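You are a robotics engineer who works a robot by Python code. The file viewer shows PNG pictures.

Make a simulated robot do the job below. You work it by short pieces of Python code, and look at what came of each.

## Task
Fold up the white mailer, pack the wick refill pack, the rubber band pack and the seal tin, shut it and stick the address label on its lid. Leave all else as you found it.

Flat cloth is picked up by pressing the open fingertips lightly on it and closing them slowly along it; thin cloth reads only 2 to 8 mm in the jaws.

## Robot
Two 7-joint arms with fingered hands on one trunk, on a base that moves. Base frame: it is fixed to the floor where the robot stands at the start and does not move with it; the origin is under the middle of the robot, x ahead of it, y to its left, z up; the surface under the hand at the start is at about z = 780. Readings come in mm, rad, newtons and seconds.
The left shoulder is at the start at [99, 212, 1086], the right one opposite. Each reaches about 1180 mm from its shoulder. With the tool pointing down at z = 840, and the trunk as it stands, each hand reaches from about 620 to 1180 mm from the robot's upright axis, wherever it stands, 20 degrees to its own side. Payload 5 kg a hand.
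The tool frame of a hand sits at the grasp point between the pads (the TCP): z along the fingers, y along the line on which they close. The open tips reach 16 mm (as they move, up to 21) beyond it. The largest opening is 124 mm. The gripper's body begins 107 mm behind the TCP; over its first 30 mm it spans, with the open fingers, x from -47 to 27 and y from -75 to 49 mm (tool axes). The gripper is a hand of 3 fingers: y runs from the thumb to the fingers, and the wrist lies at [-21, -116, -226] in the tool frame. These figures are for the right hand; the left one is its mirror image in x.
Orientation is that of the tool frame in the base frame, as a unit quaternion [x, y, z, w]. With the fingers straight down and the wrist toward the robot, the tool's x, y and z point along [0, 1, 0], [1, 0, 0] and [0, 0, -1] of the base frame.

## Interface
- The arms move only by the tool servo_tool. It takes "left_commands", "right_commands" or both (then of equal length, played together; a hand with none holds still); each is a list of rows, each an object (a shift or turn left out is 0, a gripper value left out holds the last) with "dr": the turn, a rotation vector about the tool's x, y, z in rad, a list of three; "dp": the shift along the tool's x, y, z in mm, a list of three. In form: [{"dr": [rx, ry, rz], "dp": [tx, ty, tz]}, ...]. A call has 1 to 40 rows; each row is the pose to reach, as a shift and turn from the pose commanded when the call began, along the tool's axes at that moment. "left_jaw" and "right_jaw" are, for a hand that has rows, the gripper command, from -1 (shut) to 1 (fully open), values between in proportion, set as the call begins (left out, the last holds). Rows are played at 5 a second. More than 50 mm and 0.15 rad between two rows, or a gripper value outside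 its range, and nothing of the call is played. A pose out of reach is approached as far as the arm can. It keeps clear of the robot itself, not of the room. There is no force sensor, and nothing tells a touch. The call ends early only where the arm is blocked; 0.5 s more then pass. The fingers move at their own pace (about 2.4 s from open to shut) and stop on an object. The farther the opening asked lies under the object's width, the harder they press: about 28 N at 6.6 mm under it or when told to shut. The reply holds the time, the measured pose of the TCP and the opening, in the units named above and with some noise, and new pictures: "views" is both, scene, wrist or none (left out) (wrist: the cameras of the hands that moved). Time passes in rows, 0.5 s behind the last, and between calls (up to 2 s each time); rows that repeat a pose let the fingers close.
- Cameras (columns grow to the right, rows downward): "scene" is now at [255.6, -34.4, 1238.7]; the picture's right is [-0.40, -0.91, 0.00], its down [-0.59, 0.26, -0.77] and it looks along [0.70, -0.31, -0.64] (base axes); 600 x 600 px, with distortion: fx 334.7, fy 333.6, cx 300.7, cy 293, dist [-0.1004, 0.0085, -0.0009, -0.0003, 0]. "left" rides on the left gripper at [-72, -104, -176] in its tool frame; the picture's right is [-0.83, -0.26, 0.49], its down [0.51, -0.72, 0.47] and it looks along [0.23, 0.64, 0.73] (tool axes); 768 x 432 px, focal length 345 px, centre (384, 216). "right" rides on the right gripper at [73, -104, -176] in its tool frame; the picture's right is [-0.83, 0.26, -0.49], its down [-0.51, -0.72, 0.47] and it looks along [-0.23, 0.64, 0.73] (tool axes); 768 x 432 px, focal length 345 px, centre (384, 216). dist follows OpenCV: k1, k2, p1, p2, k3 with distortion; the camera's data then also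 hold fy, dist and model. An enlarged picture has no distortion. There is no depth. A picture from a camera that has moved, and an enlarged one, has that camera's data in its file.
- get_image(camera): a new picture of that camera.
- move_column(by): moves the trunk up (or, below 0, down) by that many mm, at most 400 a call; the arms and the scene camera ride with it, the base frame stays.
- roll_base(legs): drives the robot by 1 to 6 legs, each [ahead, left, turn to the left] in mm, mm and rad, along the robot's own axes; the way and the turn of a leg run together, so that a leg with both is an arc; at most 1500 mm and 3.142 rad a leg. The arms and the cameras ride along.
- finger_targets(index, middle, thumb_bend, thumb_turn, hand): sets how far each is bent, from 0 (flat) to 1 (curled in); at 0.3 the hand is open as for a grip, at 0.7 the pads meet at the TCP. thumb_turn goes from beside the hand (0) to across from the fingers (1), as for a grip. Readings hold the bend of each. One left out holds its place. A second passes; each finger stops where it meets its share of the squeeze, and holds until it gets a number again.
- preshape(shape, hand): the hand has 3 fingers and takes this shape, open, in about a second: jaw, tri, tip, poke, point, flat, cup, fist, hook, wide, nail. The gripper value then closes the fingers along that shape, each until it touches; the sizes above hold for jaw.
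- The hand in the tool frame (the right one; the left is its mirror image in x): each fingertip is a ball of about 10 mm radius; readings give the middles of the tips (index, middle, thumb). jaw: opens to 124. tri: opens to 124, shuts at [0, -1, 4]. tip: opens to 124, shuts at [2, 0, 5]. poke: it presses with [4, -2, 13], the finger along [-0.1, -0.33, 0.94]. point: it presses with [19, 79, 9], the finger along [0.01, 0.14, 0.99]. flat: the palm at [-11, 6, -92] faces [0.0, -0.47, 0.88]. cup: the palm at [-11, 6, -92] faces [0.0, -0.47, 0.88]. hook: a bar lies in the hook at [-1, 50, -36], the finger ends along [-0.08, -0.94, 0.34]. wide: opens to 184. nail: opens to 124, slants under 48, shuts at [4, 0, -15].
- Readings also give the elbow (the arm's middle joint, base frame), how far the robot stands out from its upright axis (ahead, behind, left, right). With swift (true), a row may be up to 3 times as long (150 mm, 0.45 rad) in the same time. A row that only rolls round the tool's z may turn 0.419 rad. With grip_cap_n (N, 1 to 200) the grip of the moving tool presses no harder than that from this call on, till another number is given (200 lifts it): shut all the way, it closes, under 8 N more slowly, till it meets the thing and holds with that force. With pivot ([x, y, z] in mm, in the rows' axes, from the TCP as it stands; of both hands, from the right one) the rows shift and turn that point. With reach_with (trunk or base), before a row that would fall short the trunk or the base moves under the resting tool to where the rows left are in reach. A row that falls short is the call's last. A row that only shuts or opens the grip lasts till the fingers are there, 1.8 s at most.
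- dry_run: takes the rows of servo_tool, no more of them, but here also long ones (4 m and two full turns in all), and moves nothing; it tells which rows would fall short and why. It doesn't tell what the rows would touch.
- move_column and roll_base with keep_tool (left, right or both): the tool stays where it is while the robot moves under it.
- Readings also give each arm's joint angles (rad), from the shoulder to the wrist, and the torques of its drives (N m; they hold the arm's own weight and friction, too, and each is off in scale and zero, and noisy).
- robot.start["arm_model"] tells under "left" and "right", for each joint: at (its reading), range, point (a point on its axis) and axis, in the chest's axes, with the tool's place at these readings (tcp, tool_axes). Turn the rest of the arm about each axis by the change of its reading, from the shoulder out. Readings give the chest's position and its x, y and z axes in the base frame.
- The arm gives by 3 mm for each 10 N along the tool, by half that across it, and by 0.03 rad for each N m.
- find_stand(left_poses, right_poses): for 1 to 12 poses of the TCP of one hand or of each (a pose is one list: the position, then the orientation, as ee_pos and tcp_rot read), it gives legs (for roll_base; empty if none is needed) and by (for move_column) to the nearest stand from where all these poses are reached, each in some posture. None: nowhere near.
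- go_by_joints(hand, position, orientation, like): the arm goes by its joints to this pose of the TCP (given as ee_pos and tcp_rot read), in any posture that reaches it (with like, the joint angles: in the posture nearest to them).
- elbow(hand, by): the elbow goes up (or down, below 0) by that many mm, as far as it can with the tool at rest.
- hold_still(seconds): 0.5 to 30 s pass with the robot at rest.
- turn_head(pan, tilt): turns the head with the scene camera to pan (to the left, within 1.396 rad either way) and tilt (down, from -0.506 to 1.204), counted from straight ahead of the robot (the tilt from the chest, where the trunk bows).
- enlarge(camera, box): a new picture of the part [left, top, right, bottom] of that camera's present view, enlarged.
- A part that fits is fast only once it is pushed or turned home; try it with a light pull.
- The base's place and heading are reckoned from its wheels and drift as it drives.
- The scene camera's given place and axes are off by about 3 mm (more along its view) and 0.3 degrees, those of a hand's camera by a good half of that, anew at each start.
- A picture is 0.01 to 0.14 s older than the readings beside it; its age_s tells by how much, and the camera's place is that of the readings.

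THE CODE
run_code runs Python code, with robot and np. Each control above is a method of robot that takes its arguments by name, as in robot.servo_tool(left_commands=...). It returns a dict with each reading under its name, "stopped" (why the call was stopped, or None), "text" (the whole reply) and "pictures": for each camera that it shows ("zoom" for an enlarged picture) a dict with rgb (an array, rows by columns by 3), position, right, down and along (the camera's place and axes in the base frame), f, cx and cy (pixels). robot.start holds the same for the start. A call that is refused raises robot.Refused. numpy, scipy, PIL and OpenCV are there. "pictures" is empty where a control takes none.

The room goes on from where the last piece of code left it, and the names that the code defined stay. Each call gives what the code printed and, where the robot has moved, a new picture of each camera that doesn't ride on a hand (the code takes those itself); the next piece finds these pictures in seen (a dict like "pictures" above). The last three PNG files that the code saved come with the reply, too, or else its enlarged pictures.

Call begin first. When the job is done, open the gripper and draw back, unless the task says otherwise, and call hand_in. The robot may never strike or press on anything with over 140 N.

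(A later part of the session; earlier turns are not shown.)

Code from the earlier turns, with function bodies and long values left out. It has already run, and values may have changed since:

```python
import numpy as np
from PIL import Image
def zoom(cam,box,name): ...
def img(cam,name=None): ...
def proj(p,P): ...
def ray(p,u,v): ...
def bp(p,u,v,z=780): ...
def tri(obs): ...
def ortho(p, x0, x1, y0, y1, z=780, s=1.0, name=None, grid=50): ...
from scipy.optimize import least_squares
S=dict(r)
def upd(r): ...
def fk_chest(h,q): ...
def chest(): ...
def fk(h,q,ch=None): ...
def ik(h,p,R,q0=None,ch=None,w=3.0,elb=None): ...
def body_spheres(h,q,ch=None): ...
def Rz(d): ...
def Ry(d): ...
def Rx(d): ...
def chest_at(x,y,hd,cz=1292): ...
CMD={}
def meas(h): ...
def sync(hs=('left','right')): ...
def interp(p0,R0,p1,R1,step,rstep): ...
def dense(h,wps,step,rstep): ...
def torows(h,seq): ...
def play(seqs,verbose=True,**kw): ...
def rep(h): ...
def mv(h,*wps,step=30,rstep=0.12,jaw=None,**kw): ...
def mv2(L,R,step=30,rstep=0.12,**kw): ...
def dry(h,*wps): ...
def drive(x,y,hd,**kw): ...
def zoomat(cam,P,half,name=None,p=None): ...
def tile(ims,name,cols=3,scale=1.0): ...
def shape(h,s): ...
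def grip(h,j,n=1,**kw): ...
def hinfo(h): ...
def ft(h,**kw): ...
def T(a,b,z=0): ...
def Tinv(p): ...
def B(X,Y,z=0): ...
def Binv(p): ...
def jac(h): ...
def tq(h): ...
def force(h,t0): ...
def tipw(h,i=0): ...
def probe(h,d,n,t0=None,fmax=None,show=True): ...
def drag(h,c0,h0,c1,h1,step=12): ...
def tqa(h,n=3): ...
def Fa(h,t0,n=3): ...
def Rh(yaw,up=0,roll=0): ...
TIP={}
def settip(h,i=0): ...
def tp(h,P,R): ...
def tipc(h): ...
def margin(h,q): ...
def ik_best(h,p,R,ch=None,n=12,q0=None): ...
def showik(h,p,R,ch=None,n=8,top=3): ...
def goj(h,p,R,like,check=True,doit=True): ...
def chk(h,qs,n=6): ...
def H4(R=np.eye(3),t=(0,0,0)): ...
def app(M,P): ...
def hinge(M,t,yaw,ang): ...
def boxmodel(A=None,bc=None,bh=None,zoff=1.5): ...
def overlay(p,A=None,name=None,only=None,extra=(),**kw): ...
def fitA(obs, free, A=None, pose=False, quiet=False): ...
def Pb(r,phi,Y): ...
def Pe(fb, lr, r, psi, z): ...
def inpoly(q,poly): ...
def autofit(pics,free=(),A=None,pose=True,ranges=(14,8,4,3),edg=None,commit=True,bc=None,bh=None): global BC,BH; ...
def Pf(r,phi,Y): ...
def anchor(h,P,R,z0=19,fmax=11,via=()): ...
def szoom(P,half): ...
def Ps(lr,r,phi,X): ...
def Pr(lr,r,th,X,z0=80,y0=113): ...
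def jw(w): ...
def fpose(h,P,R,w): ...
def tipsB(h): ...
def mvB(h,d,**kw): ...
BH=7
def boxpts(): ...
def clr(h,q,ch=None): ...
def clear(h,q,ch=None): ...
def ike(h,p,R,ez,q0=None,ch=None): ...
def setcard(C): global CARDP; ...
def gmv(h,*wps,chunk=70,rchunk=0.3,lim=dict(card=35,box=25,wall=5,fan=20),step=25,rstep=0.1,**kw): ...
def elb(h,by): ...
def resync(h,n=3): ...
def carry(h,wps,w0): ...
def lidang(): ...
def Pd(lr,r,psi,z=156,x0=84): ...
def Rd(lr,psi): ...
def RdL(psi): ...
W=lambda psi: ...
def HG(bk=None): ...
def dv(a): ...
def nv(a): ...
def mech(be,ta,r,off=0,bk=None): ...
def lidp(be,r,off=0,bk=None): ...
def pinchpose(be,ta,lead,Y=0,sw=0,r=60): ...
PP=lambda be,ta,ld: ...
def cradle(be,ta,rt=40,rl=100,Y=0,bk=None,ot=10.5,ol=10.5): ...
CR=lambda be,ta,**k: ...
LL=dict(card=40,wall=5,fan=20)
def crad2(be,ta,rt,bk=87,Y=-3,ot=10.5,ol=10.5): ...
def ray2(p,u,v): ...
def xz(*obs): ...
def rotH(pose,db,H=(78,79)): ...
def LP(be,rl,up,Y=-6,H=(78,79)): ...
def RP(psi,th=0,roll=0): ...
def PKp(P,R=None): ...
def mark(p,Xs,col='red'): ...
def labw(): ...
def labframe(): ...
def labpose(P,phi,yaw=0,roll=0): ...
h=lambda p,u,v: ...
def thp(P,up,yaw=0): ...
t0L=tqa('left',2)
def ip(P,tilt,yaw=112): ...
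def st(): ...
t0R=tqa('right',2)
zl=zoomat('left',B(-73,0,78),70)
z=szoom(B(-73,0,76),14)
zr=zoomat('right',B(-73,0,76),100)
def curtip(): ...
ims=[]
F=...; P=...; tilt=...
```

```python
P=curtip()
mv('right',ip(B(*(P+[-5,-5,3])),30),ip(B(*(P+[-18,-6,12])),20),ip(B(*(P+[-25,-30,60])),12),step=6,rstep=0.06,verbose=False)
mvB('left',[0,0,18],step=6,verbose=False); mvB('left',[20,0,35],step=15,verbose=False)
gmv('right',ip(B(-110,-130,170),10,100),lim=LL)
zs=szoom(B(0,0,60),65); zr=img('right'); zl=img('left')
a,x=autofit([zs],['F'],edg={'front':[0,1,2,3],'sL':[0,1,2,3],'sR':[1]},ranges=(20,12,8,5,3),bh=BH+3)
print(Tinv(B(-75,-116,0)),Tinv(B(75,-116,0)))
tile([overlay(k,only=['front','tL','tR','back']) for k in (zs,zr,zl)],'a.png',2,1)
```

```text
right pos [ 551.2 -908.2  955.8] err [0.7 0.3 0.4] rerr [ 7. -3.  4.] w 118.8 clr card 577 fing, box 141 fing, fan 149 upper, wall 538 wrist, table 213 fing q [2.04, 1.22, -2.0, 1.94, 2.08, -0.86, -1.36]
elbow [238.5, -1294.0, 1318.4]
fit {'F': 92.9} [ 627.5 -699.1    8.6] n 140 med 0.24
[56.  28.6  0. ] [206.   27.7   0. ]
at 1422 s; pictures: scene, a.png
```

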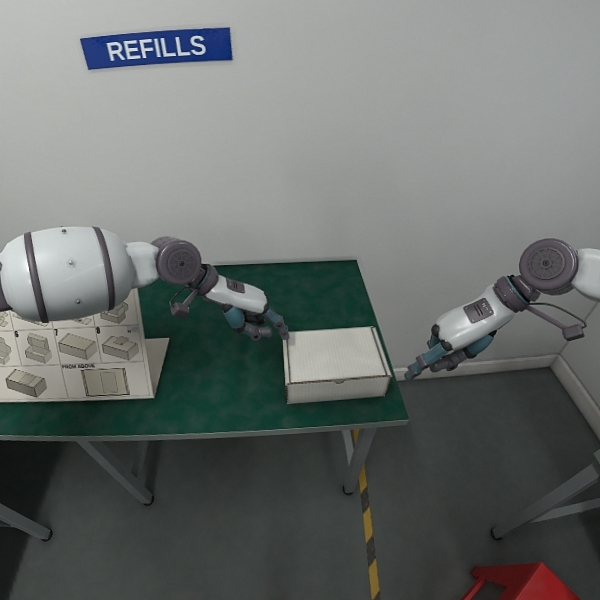

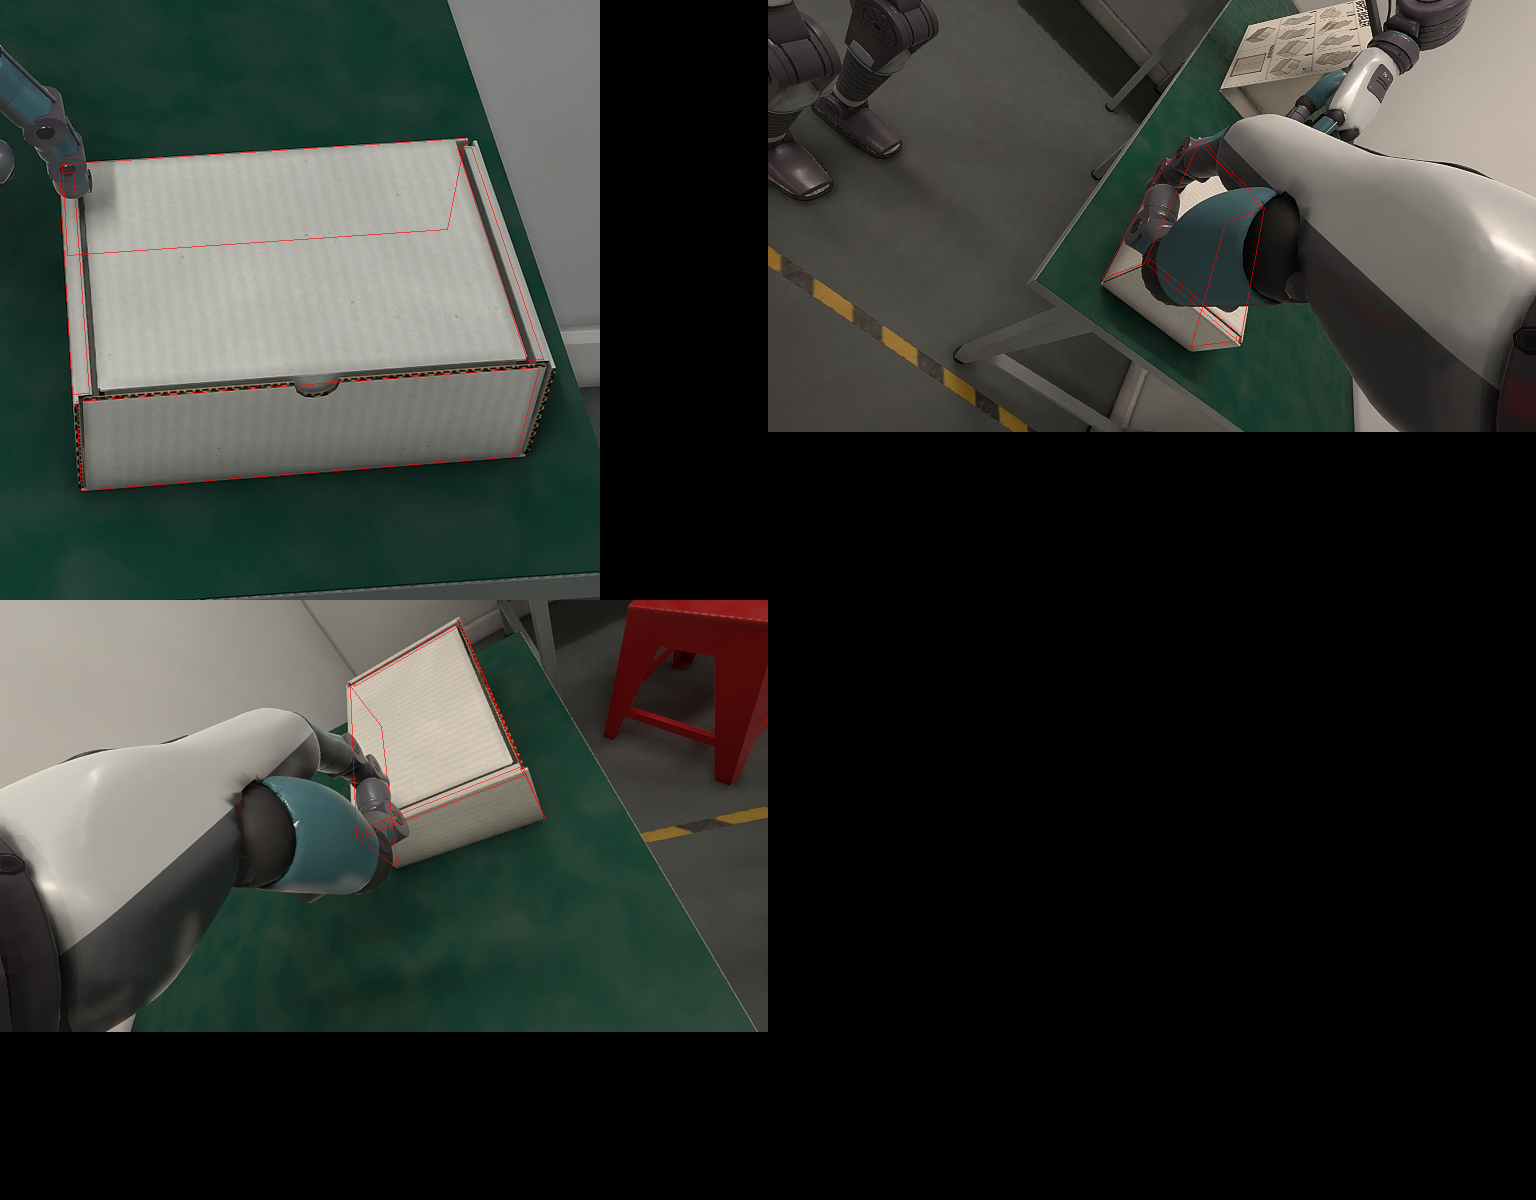

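```python
BOXP=boxpts()
RS=Rh(BH-100,0)
gmv('left',tp('left',B(70,50,135),Rh(BH-88)),tp('left',B(81,0,110),RS),lim=LL)
settip('left'); mv('left',tp('left',B(80,-1,97),RS),step=7)
t0L=tqa('left',2)
zz=szoom(B(76,0,82),22)
for k in range(8):
    mvB('left',[0,0,-2.5],verbose=False); FL=Rz(-BH)@force('left',t0L); print(tipsB('left')[0].round(1),FL.round(1))
    if FL[2]>12: break
gmv('right',ip(B(-100,-30,120),12,105),lim=LL)
settip('right'); mv('right',ip(B(-86,-2,79),12),step=10)
zl=zoomat('left',B(0,0,80),220); z=szoom(B(-73,0,76),14); z2=szoom(B(0,0,76),55)
print(tipsB('right')[0])
tile([Image.fromarray(k['rgb']) for k in (zz,z2,z,zl)],'a.png',2,1)
```

```text
left pos [ 729.7 -609.3  888.1] err [ 1.3 -0.7 -1. ] rerr [ 0.  4. -6.] w 0.3 clr card 100 fore, box 73 fing, fan 750 fing, wall 267 fore, table 145 thumb q [1.7, 0.47, -1.61, 1.23, 2.01, -1.01, -1.11]
elbow [405.6, -239.3, 1208.4]
left pos [ 727.9 -609.7  877. ] err [0.2 0.7 0.9] rerr [-2.  0. -2.] w 0.3 clr card 97 fore, box 61 fing, fan 748 fing, wall 270 fore, table 133 thumb q [1.68, 0.46, -1.61, 1.22, 2.0, -1.0, -1.12]
[80.4 -0.5 94.5] [-0.2  0.3  0.3]
[78.6 -0.9 91.9] [ 0.2 -0.2 -0.5]
[79.7  0.1 89.5] [0.1 0.3 1.2]
[79.3 -1.3 89.2] [ 0.3 -0.2  3.2]
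[79.2 -0.1 87.8] [0.4 0.4 6.5]
[80.2 -0.5 87.2] [ 0.4  1.3 10.3]
[79.3 -0.4 87.3] [ 0.3  3.  14.4]
right pos [ 580.3 -806.1  908.5] err [-0.4  0.3  0.7] rerr [ 3. -5. -1.] w 118.8 clr card 469 fing, box 86 fing, fan 168 upper, wall 486 wrist, table 164 fing q [1.94, 0.97, -1.98, 1.85, 2.05, -0.79, -1.42]
elbow [336.8, -1224.9, 1302.7]
right pos [ 599.  -770.3  868.5] err [ 1.3  0.2 -0. ] rerr [ 5. -1.  1.] w 118.8 clr card 430 fing, box 44 fing, fan 189 upper, wall 451 fore, table 123 fing q [1.88, 0.84, -1.97, 1.74, 2.07, -0.82, -1.53]
[-84.7  -2.   79.2]
at 1435 s; pictures: scene, a.png
```

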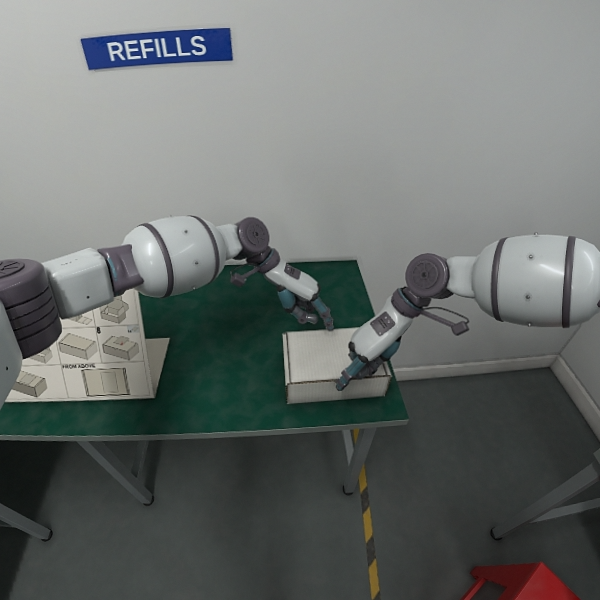

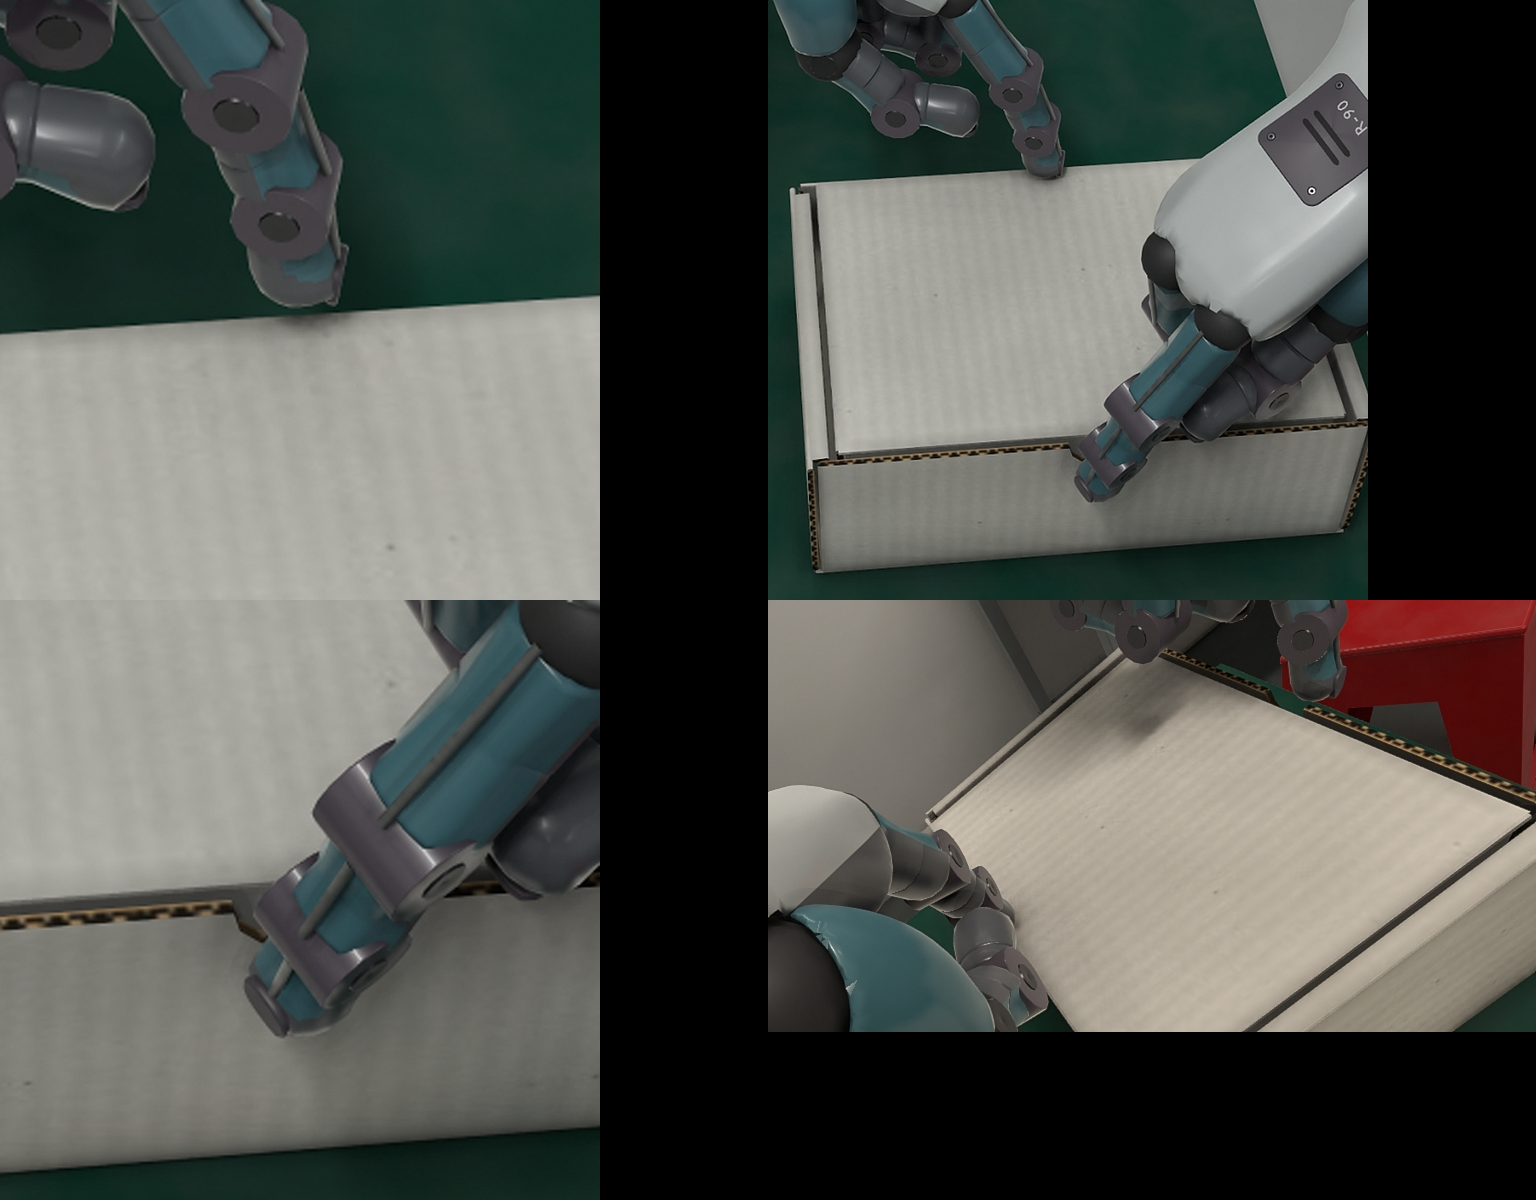

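```python
mv('right',ip(B(-81,-2.5,77.5),12),verbose=False)
t0R=tqa('right',3)
for k in range(10):
    mvB('right',[1.6,0,0],verbose=False); F,FL=st()
    if -F[0]>6: break
P=curtip(); tilt=12; ims=[Image.fromarray(zoomat('left',B(-70,20,80),110)['rgb'])]
for k in range(6):
    tilt+=3; P=P+[0.9 if -F[0]<6.5 else 0,0,2]
    mv('right',ip(B(*P),tilt),rstep=0.05,verbose=False); F,FL=st()
    if k in (2,5): ims.append(Image.fromarray(zoomat('left',B(-70,20,80),110)['rgb']))
ims.append(Image.fromarray(szoom(B(-20,10,76),55)['rgb']))
tile(ims,'a.png',2,1)
```

```text
[-77.7  -1.9  78.5] [ 0.2  0.8 -0.2] [81.3 -0.7 87.6] [ 0.4  0.3 12.8]
[-76.7  -0.8  78.5] [ 0.2  0.7 -0.2] [81.3 -0.7 87.7] [ 0.3  0.2 12.9]
[-75.1  -1.4  77.7] [-0.9  0.7  0.4] [80.9 -2.3 88.4] [-0.6  1.1 13. ]
[-76.1  -0.9  77.6] [-2.9 -0.4  0.7] [81.5 -2.1 87.8] [-0.3  0.3 12.5]
[-75.2  -1.1  77.8] [-2.7  0.1 -1.1] [80.9 -1.7 88. ] [ 0.7  0.3 12.6]
[-73.   -1.6  79.8] [-5.  -0.1  0.2] [82.6 -0.9 88.6] [ 1.3 -0.4 12.3]
[-72.8  -0.   81. ] [-6.   0.8 -0.8] [82.9 -0.8 88.6] [ 2.7 -0.5 12. ]
[-72.7  -1.3  80.9] [-7.8 -0.4  0.4] [82.3 -0.8 88.5] [ 2.9 -0.7 12.5]
[-73.7  -0.5  82.9] [-8.2  1.1  0.1] [83.2 -0.7 88.6] [ 4.1 -1.1 11.8]
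[-72.7  -0.4  83.8] [-9.7 -0.5 -0.1] [81.7 -2.1 88.1] [ 4.6 -0.7 11.7]
[-70.   -0.6  84.7] [-9.2  0.   1.7] [83.3 -1.2 87.1] [ 5.2 -1.1 12. ]
[-70.8  -1.6  87.2] [-9.3  0.4  2.8] [84.  -1.3 87.6] [ 5.6 -1.  12.8]
[-70.2  -0.3  88.6] [-8.5 -1.9  2.2] [84.2 -1.4 87.5] [ 5.8 -1.2 12.7]
[-68.3  -1.4  89.1] [-8.  -1.9  4.6] [83.7 -2.5 86.5] [ 5.7 -1.2 12.8]
at 1447 s; pictures: scene, a.png
```

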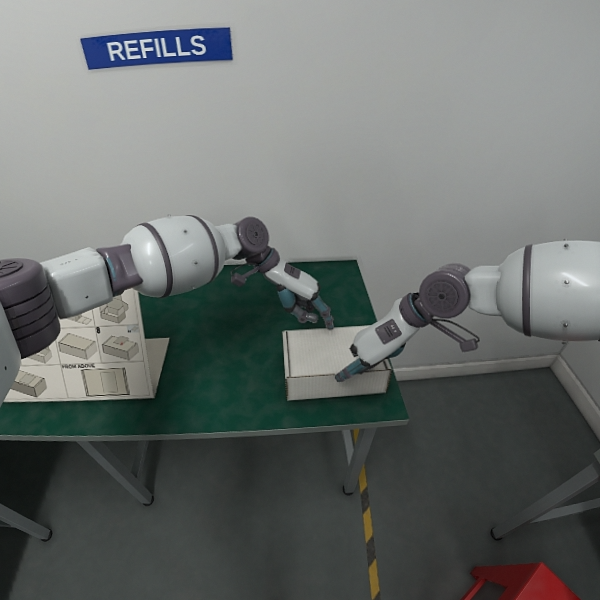

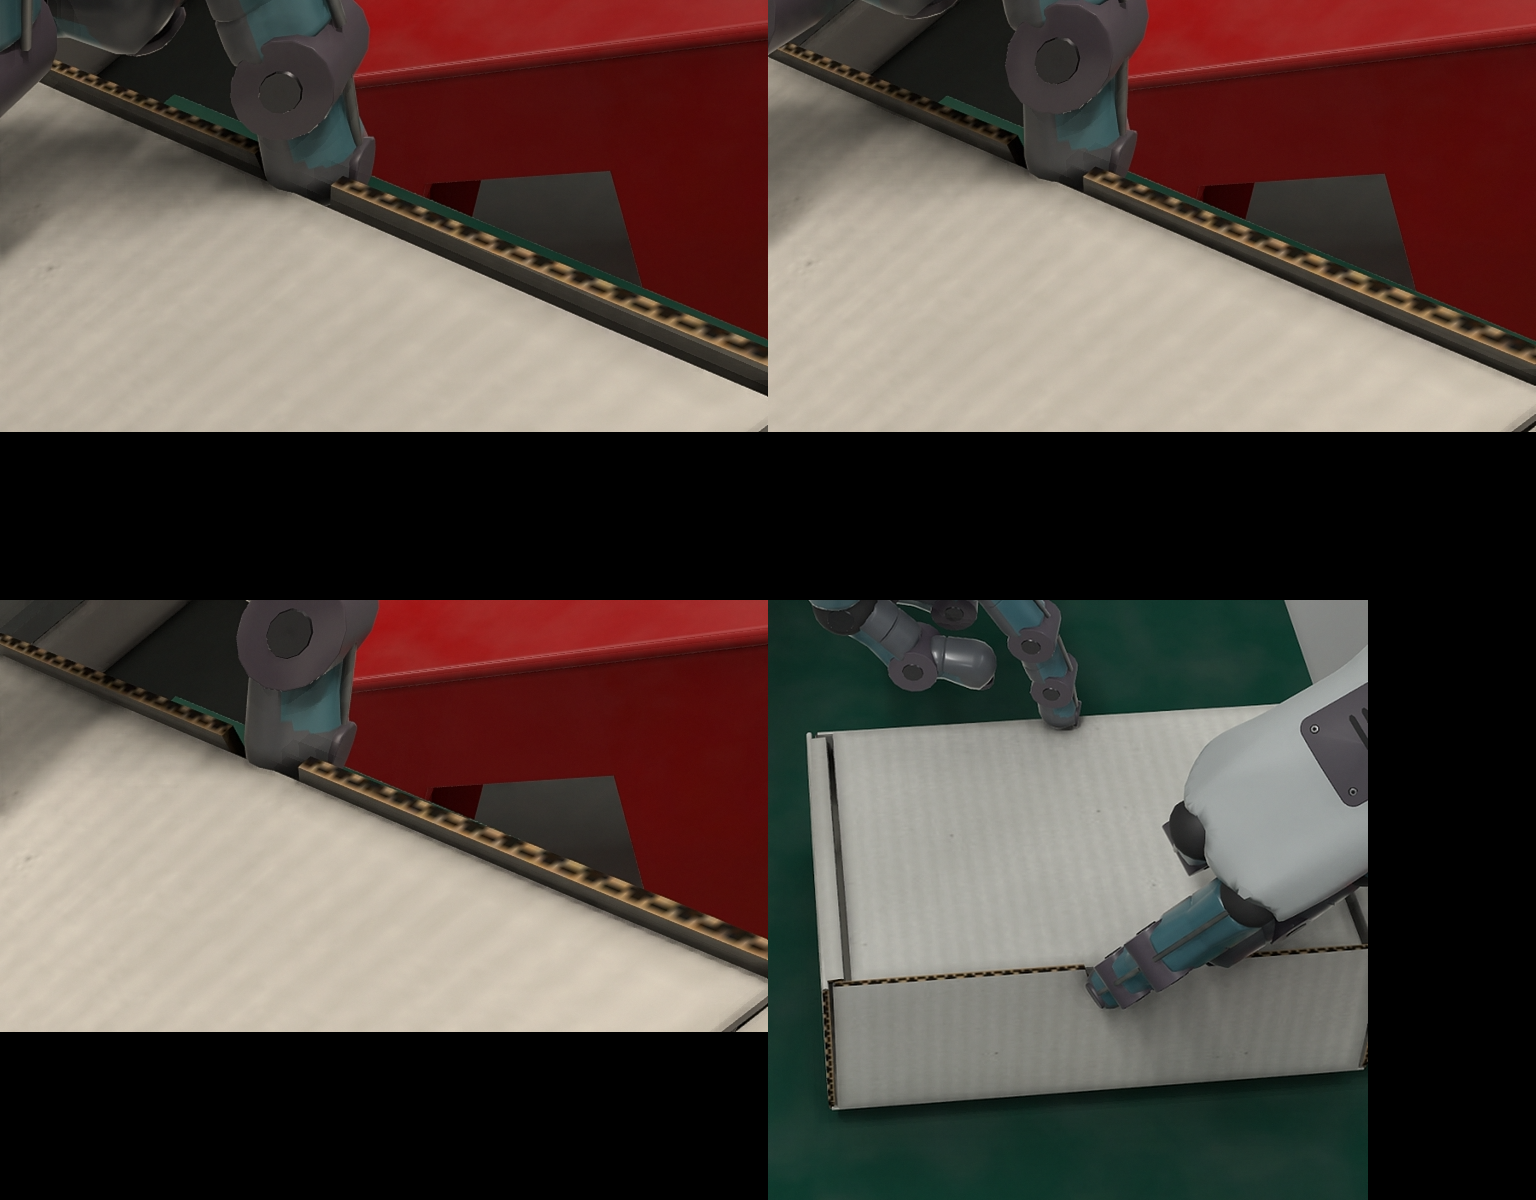

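```python
mvB('left',[0,0,-4.5],step=2,verbose=False); st()
t0R=tqa('right',2)  # now relative to the loaded state
ims=[]
for k in range(8):
    P=P+[0.35,0,2.5]
    mv('right',ip(B(*P),tilt),rstep=0.05,verbose=False); F,FL=st()
    if k in (3,7): ims.append(Image.fromarray(zoomat('left',B(-70,20,90),150)['rgb'])); ims.append(Image.fromarray(szoom(B(-20,10,76),60)['rgb']))
tile(ims,'a.png',2,1)
```

```text
[-68.8  -2.3  89.2] [-8.2 -2.2  3.3] [82.8 -1.  88.6] [ 6.  -0.4 16.6]
[-67.7  -2.6  92.2] [ 0.3  1.1 -1.6] [83.7 -1.7 88.6] [ 5.3 -0.9 17.9]
[-67.7  -2.8  96.3] [ 1.6 -0.2 -1.3] [84.8 -2.8 88.4] [ 5.9 -1.8 17.1]
[-63.6  -3.5  97.4] [5.4 0.3 1.1] [77.2 -1.1 87.1] [-0.3 -1.9 17.3]
[-63.5  -0.9 100.5] [5.1 0.3 0.9] [78.5 -2.1 86.9] [-2.4 -2.4 17. ]
[-65.1  -1.9 102.3] [ 4.9 -0.1  2.4] [80.7 -1.9 86.8] [-2.8 -1.1 18.1]
[-64.3  -1.9 104.2] [ 5.4 -0.8  1.9] [80.7 -1.9 86.8] [-3.  -1.  18.2]
[-63.8  -2.  106.8] [ 5.4 -0.5  1. ] [80.2 -0.5 87.2] [-2.2 -1.3 16.9]
[-63.9  -2.  109.2] [ 4.2 -1.6  3. ] [79.6 -0.5 87.2] [-2.2 -0.7 18.6]
at 1454 s; pictures: scene, a.png
```

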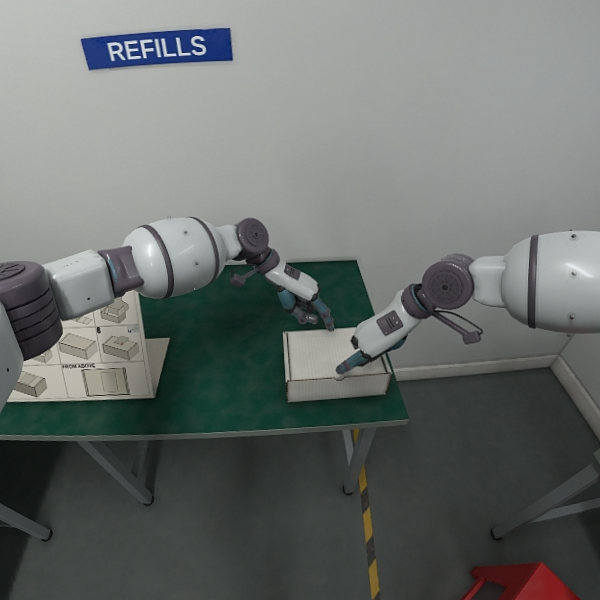

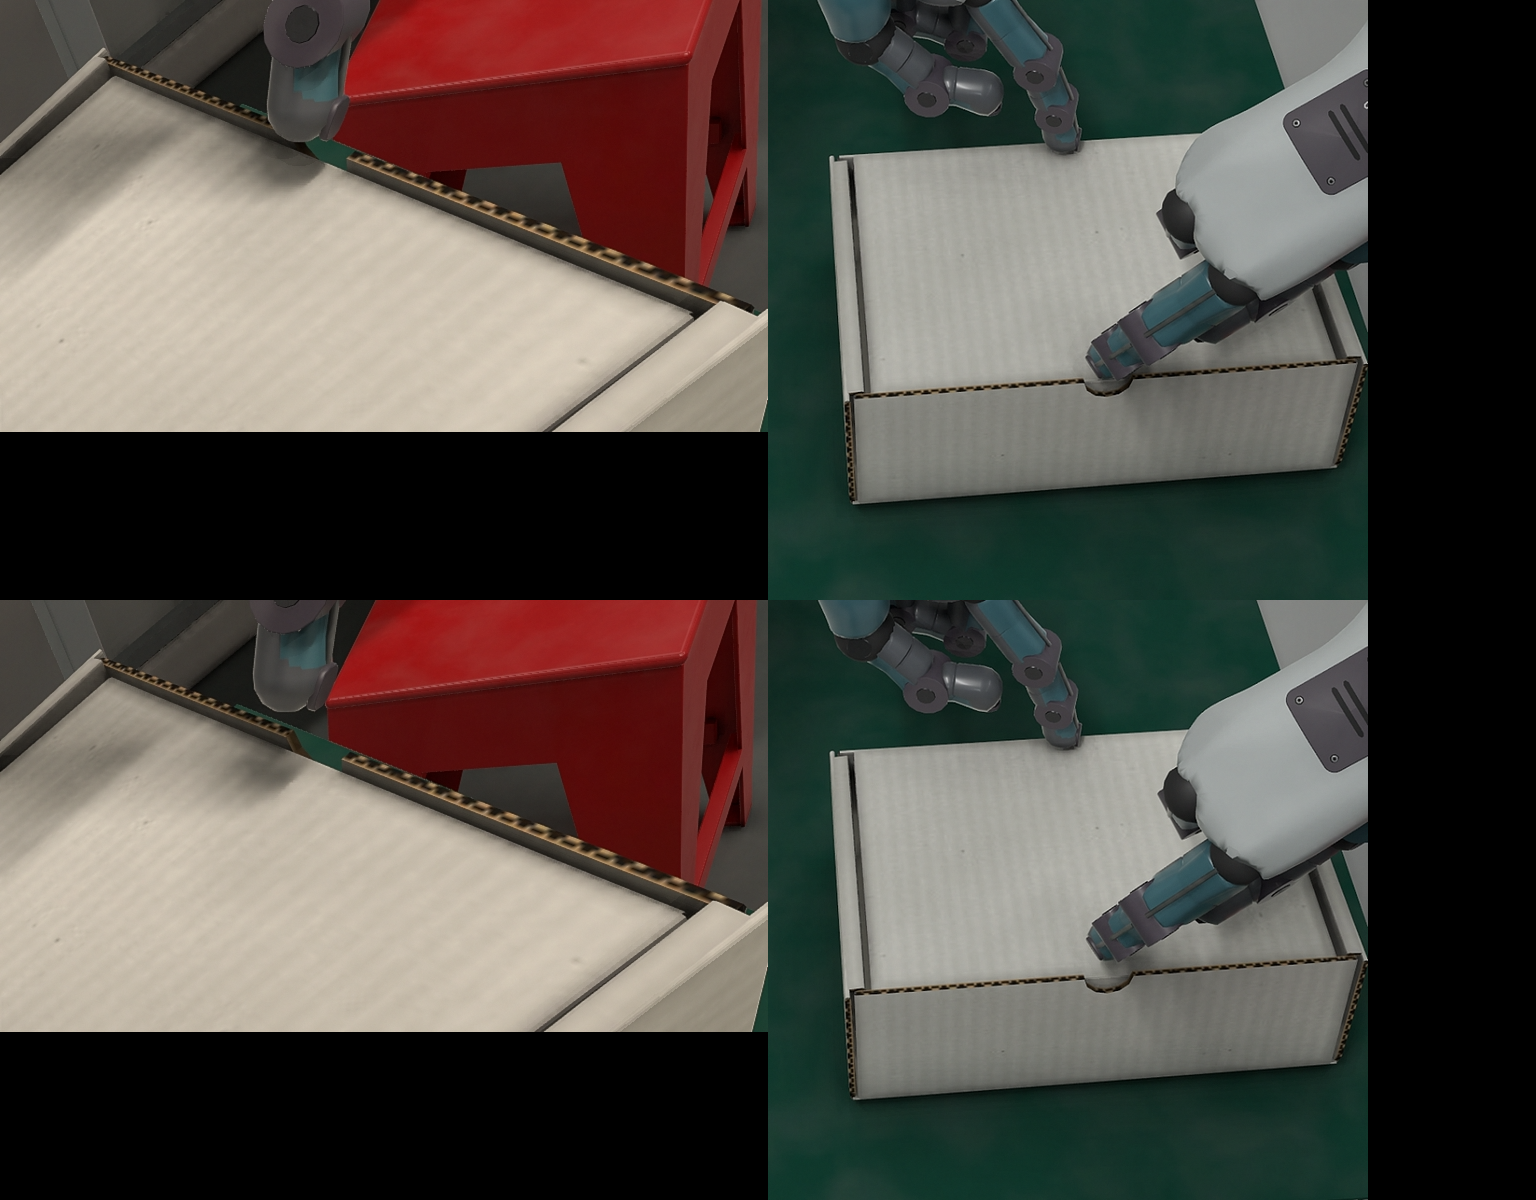

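```python
mvB('left',[0,0,16],step=3,verbose=False); mvB('left',[0,10,45],step=15,verbose=False)
gmv('right',ip(B(-110,-130,170),10,100),lim=LL)
zs=szoom(B(0,0,60),65)
a,x=autofit([zs],['F','Bk'],edg={'front':[0,1,2,3],'sL':[0,1,2,3],'sR':[1],'back':[1]},ranges=(10,8,5,3))
shape('left','jaw'); grip('left',jw(96),3); print(S['left_gripper_width'],S['left_fingertips'])
ft_=np.array(S['left_fingertips'])
def twopt(Pt,dX=87,zi=73):
    # thumb at Pt, index on the plane X=dX at height zi
    v=ft_[0]-ft_[2]
    def f(x):
        R=Rh(BH+x[0],x[1]); Pi=Binv(Pt+R@v); return [Pi[0]-dX,Pi[2]-zi]
    s=least_squares(f,[-50,-10]); R=Rh(BH+s.x[0],s.x[1]); print('yaw,up',s.x,'index',Binv(Pt+R@v),'mid',Binv(Pt+R@(ft_[1]-ft_[2])))
    return (Pt-R@ft_[2],R)
pose2=twopt(B(18,112,91))
q,e=ik('left',*pose2,w=1); print(q.round(2),e,clear('left',q))
gmv('left',(pose2[0]+Rz(BH)@[4,0,45],pose2[1]),lim=LL)
mv('left',(pose2[0]+Rz(BH)@[3,0,8],pose2[1]),step=10)
print(tipsB('left'))
z=szoom(B(40,60,80),40)
tile([overlay(zs,only=['front','tL','tR','back']),overlay(z,only=['tL','back'],extra=[tipw('left',2),B(18,112,81)])],'a.png',2,1)
```

```text
right pos [ 583.6 -912.1  955.9] err [ 2.8 -1.1  0.5] rerr [ 2. -1.  1.] w 118.8 clr card 581 fing, box 143 fing, fan 152 upper, wall 501 wrist, table 215 fing q [2.02, 1.15, -1.97, 1.83, 2.16, -0.94, -1.5]
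elbow [265.8, -1279.9, 1316.8]
fit {'F': 93.0, 'Bk': 89.9} [ 628.  -699.7    8.6] n 178 med 0.16
96.7 [[-7.2, 56.2, 5.1], [14.8, 57.7, 4.6], [0.0, -58.8, 4.1]]
yaw,up [-49.1  -8.5] index [87.  21.5 73. ] mid [104.6  34.7  73.3]
[ 1.6  0.6 -1.5  1.6  1.1 -1.   0.4] 0.014078755884067722 card 153 fore, box 42 fing, fan 720 cam, wall 349 fing, table 118 fing
left pos [ 675.9 -624.   910.7] err [-1.8 -0.1 -0.7] rerr [ 0. -2.  1.] w 96.7 clr card 190 fore, box 88 fing, fan 723 cam, wall 346 fing, table 165 fing q [1.95, 0.52, -1.95, 1.67, 1.3, -0.75, 0.52]
elbow [403.3, -209.5, 1306.1]
left pos [ 677.1 -623.6  875.9] err [0.3 0.4 1.5] rerr [-1. -0. -3.] w 96.7 clr card 172 fore, box 51 fing, fan 722 cam, wall 347 fing, table 127 fing q [1.91, 0.51, -1.97, 1.65, 1.26, -0.71, 0.53]
[[ 90.3  21.7  82.6]
 [107.9  34.9  82.8]
 [ 21.5 112.5 100.5]]
at 1469 s; pictures: scene, a.png
```

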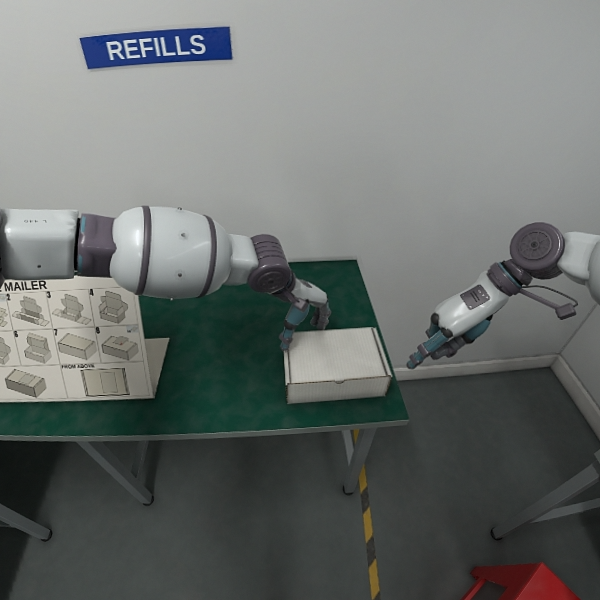

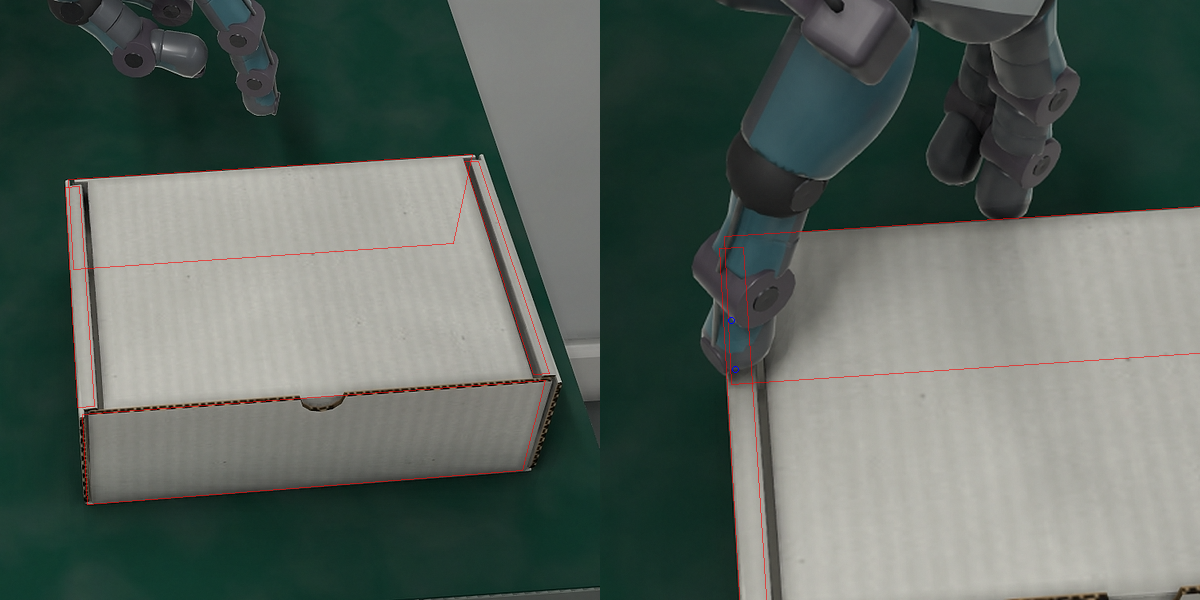

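```python
mvB('left',[-1,-1.8,-6],step=4,verbose=False); mvB('left',[-3.5,0,0],verbose=False)
t0L=tqa('left',2)
for k in range(8):
    mvB('left',[0,0,-2.5],verbose=False); FL=Rz(-BH)@force('left',t0L); print(tipsB('left')[[0,2]].round(1).tolist(),FL.round(1))
    if FL[2]>17: break
gmv('right',ip(B(-100,-30,120),12,105),lim=LL)
settip('right'); mv('right',ip(B(-86,-2,77),12),step=10)
t0R=tqa('right',3)
def st():
    F=Rz(-BH)@force('right',t0R); FL=Rz(-BH)@force('left',t0L)
    print(tipsB('right')[0].round(1),F.round(1),tipsB('left')[[0,2]].round(0).tolist(),FL.round(1)); return F,FL
mvB('right',[4,0,0],verbose=False); st()
for k in range(12):
    zt=tipsB('right')[0][2]
    mvB('right',[1.6,0,float(np.clip(0.5*(76.5-zt),-1,0.5))],verbose=False); F,FL=st()
    if -F[0]>9: break
zl=zoomat('left',B(-70,0,80),110); z=szoom(B(-73,0,76),14); z2=szoom(B(0,0,76),55)
tile([Image.fromarray(k['rgb']) for k in (z2,z,zl)],'a.png',2,1)
```

```text
[[85.0, 17.9, 72.3], [16.6, 110.2, 90.3]] [-0.2 -0.1  1.5]
[[84.5, 18.6, 70.7], [16.6, 110.8, 88.9]] [-0.8  0.2  3.1]
[[84.4, 18.8, 70.1], [16.0, 111.0, 89.3]] [-1.6  0.9  8.5]
[[84.7, 17.3, 68.2], [16.7, 111.1, 89.7]] [-0.7  1.3  9.2]
[[85.4, 16.9, 67.1], [17.0, 111.2, 89.4]] [-1.3  1.7 14. ]
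[[84.2, 17.9, 66.8], [16.0, 112.0, 88.0]] [-1.5  2.2 19.3]
right pos [ 582.8 -807.9  907.6] err [ 1.6 -0.6 -0.2] rerr [ 0. -1. -0.] w 118.8 clr card 472 fing, box 86 fing, fan 173 upper, wall 483 wrist, table 164 fing q [1.97, 0.96, -2.01, 1.84, 2.08, -0.78, -1.43]
elbow [340.1, -1224.4, 1312.2]
right pos [ 598.9 -772.4  867.3] err [ 1.9 -0.7  1. ] rerr [ 2. -2. -4.] w 118.8 clr card 433 fing, box 43 fing, fan 192 upper, wall 452 fore, table 122 fing q [1.91, 0.84, -2.0, 1.74, 2.09, -0.8, -1.53]
[-80.6  -1.7  76.8] [ 0.   0.8 -1.8] [[84.0, 18.0, 68.0], [16.0, 112.0, 89.0]] [-0.8  0.5 16. ]
[-80.2  -3.5  76.2] [ 0.1  0.8 -2.5] [[84.0, 18.0, 68.0], [16.0, 112.0, 89.0]] [-0.9  0.7 15.9]
[-79.7  -0.7  76.1] [-1.   2.1 -0.2] [[84.0, 18.0, 68.0], [16.0, 112.0, 89.0]] [-1.4  1.3 16.6]
[-78.4  -0.6  78.4] [-2.  -0.2 -0.8] [[84.0, 18.0, 68.0], [16.0, 112.0, 89.0]] [-0.9  1.1 15.7]
[-79.4  -0.9  78.1] [-4.3  0.8 -0.2] [[84.0, 18.0, 68.0], [16.0, 112.0, 89.0]] [-0.3  0.7 15.1]
[-76.7  -1.3  75.7] [-5.4  1.   1.2] [[85.0, 18.0, 67.0], [16.0, 112.0, 89.0]] [ 0.1  0.9 15.5]
[-76.7  -1.1  77.2] [-7.5  1.6 -2.3] [[85.0, 18.0, 67.0], [16.0, 112.0, 89.0]] [ 0.6  0.7 14.9]
[-75.9  -0.7  77.4] [-8.4  1.2 -1.1] [[86.0, 17.0, 67.0], [16.0, 112.0, 89.0]] [ 1.2  0.8 14.9]
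[-75.7  -1.5  77.2] [-8.6  1.1 -0.8] [[86.0, 18.0, 67.0], [16.0, 111.0, 90.0]] [ 0.7  1.6 15.5]
[-75.7  -1.8  77.4] [-11.4   0.7   0.9] [[86.0, 18.0, 67.0], [16.0, 111.0, 90.0]] [ 1.3  1.7 15.5]
at 1487 s; pictures: scene, a.png
```

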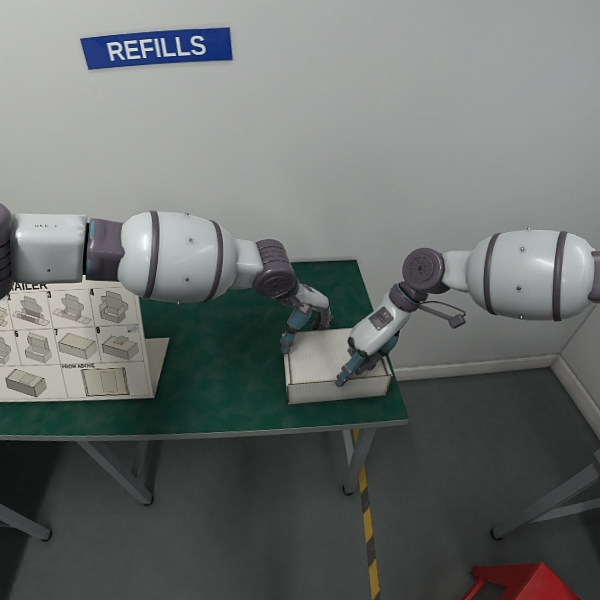

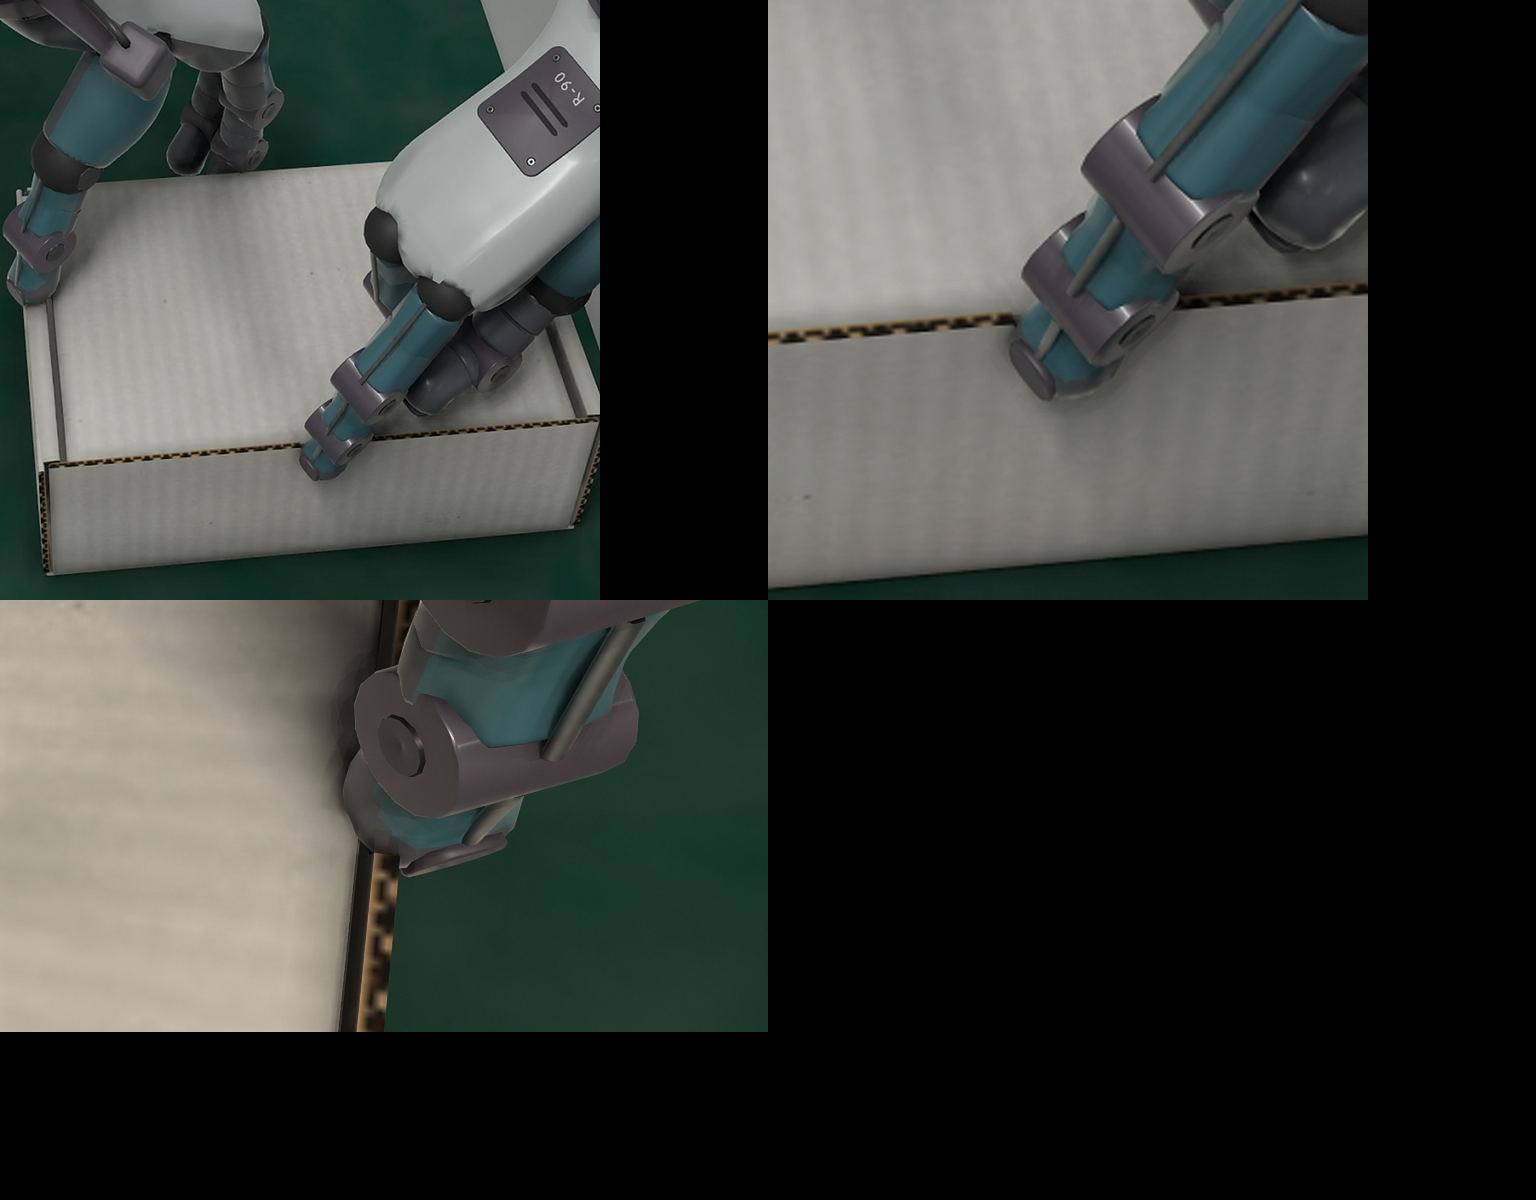

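```python
mvB('left',[0,0,-2],verbose=False)
for k in range(6):
    zt=tipsB('right')[0][2]
    mvB('right',[1.6,0,float(np.clip(0.5*(76.5-zt),-1,0.5))],verbose=False); F,FL=st()
    if -F[0]>15: break
P=curtip(); tilt=12; ims=[]
for k in range(8):
    tilt+=2; P=P+[0.2,0,1.5]
    mv('right',ip(B(*P),tilt),rstep=0.05,verbose=False); F,FL=st()
    if k in (3,7): ims.append(Image.fromarray(zoomat('left',B(-70,0,80),150)['rgb'])); ims.append(Image.fromarray(szoom(B(-50,30,76),35)['rgb']))
tile(ims,'a.png',2,1)
```

```text
[-74.9  -1.9  76.9] [-14.9   0.3   1.2] [[85.0, 18.0, 68.0], [16.0, 112.0, 89.0]] [ 2.7  2.  16.7]
[-73.   -1.   76.5] [-16.3  -0.9   1.5] [[87.0, 19.0, 68.0], [17.0, 112.0, 89.0]] [ 3.3  2.1 17.1]
[-71.3  -5.5  76.8] [-14.9  -2.6   0.2] [[90.0, 18.0, 66.0], [18.0, 111.0, 88.0]] [ 3.7  3.2 17.8]
[-69.7  -5.8  77.7] [-13.5  -3.2  -2.2] [[89.0, 17.0, 68.0], [17.0, 110.0, 89.0]] [ 5.   4.  18.3]
[-70.1  -5.9  78.3] [-12.8  -3.2  -5.1] [[89.0, 17.0, 68.0], [17.0, 110.0, 89.0]] [ 5.1  4.1 18.5]
[-70.1  -4.   78.4] [-12.2  -4.6  -3.1] [[89.0, 17.0, 68.0], [17.0, 110.0, 89.0]] [ 5.2  4.5 19. ]
[-69.3  -4.5  80.5] [-10.1  -5.2  -4.6] [[89.0, 17.0, 68.0], [17.0, 111.0, 89.0]] [ 5.   3.7 18.3]
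[-70.4  -2.6  80.5] [-12.2  -6.4  -3.6] [[89.0, 17.0, 68.0], [17.0, 111.0, 89.0]] [ 4.9  4.4 18.3]
[-70.2  -3.8  82.3] [-10.5  -3.2  -5.6] [[91.0, 18.0, 68.0], [18.0, 112.0, 89.0]] [ 5.5  3.7 18.2]
[-71.   -5.6  83.7] [-12.8  -5.5  -4.1] [[92.0, 19.0, 68.0], [19.0, 112.0, 89.0]] [ 6.6  4.  18.5]
at 1494 s; pictures: scene, a.png
```

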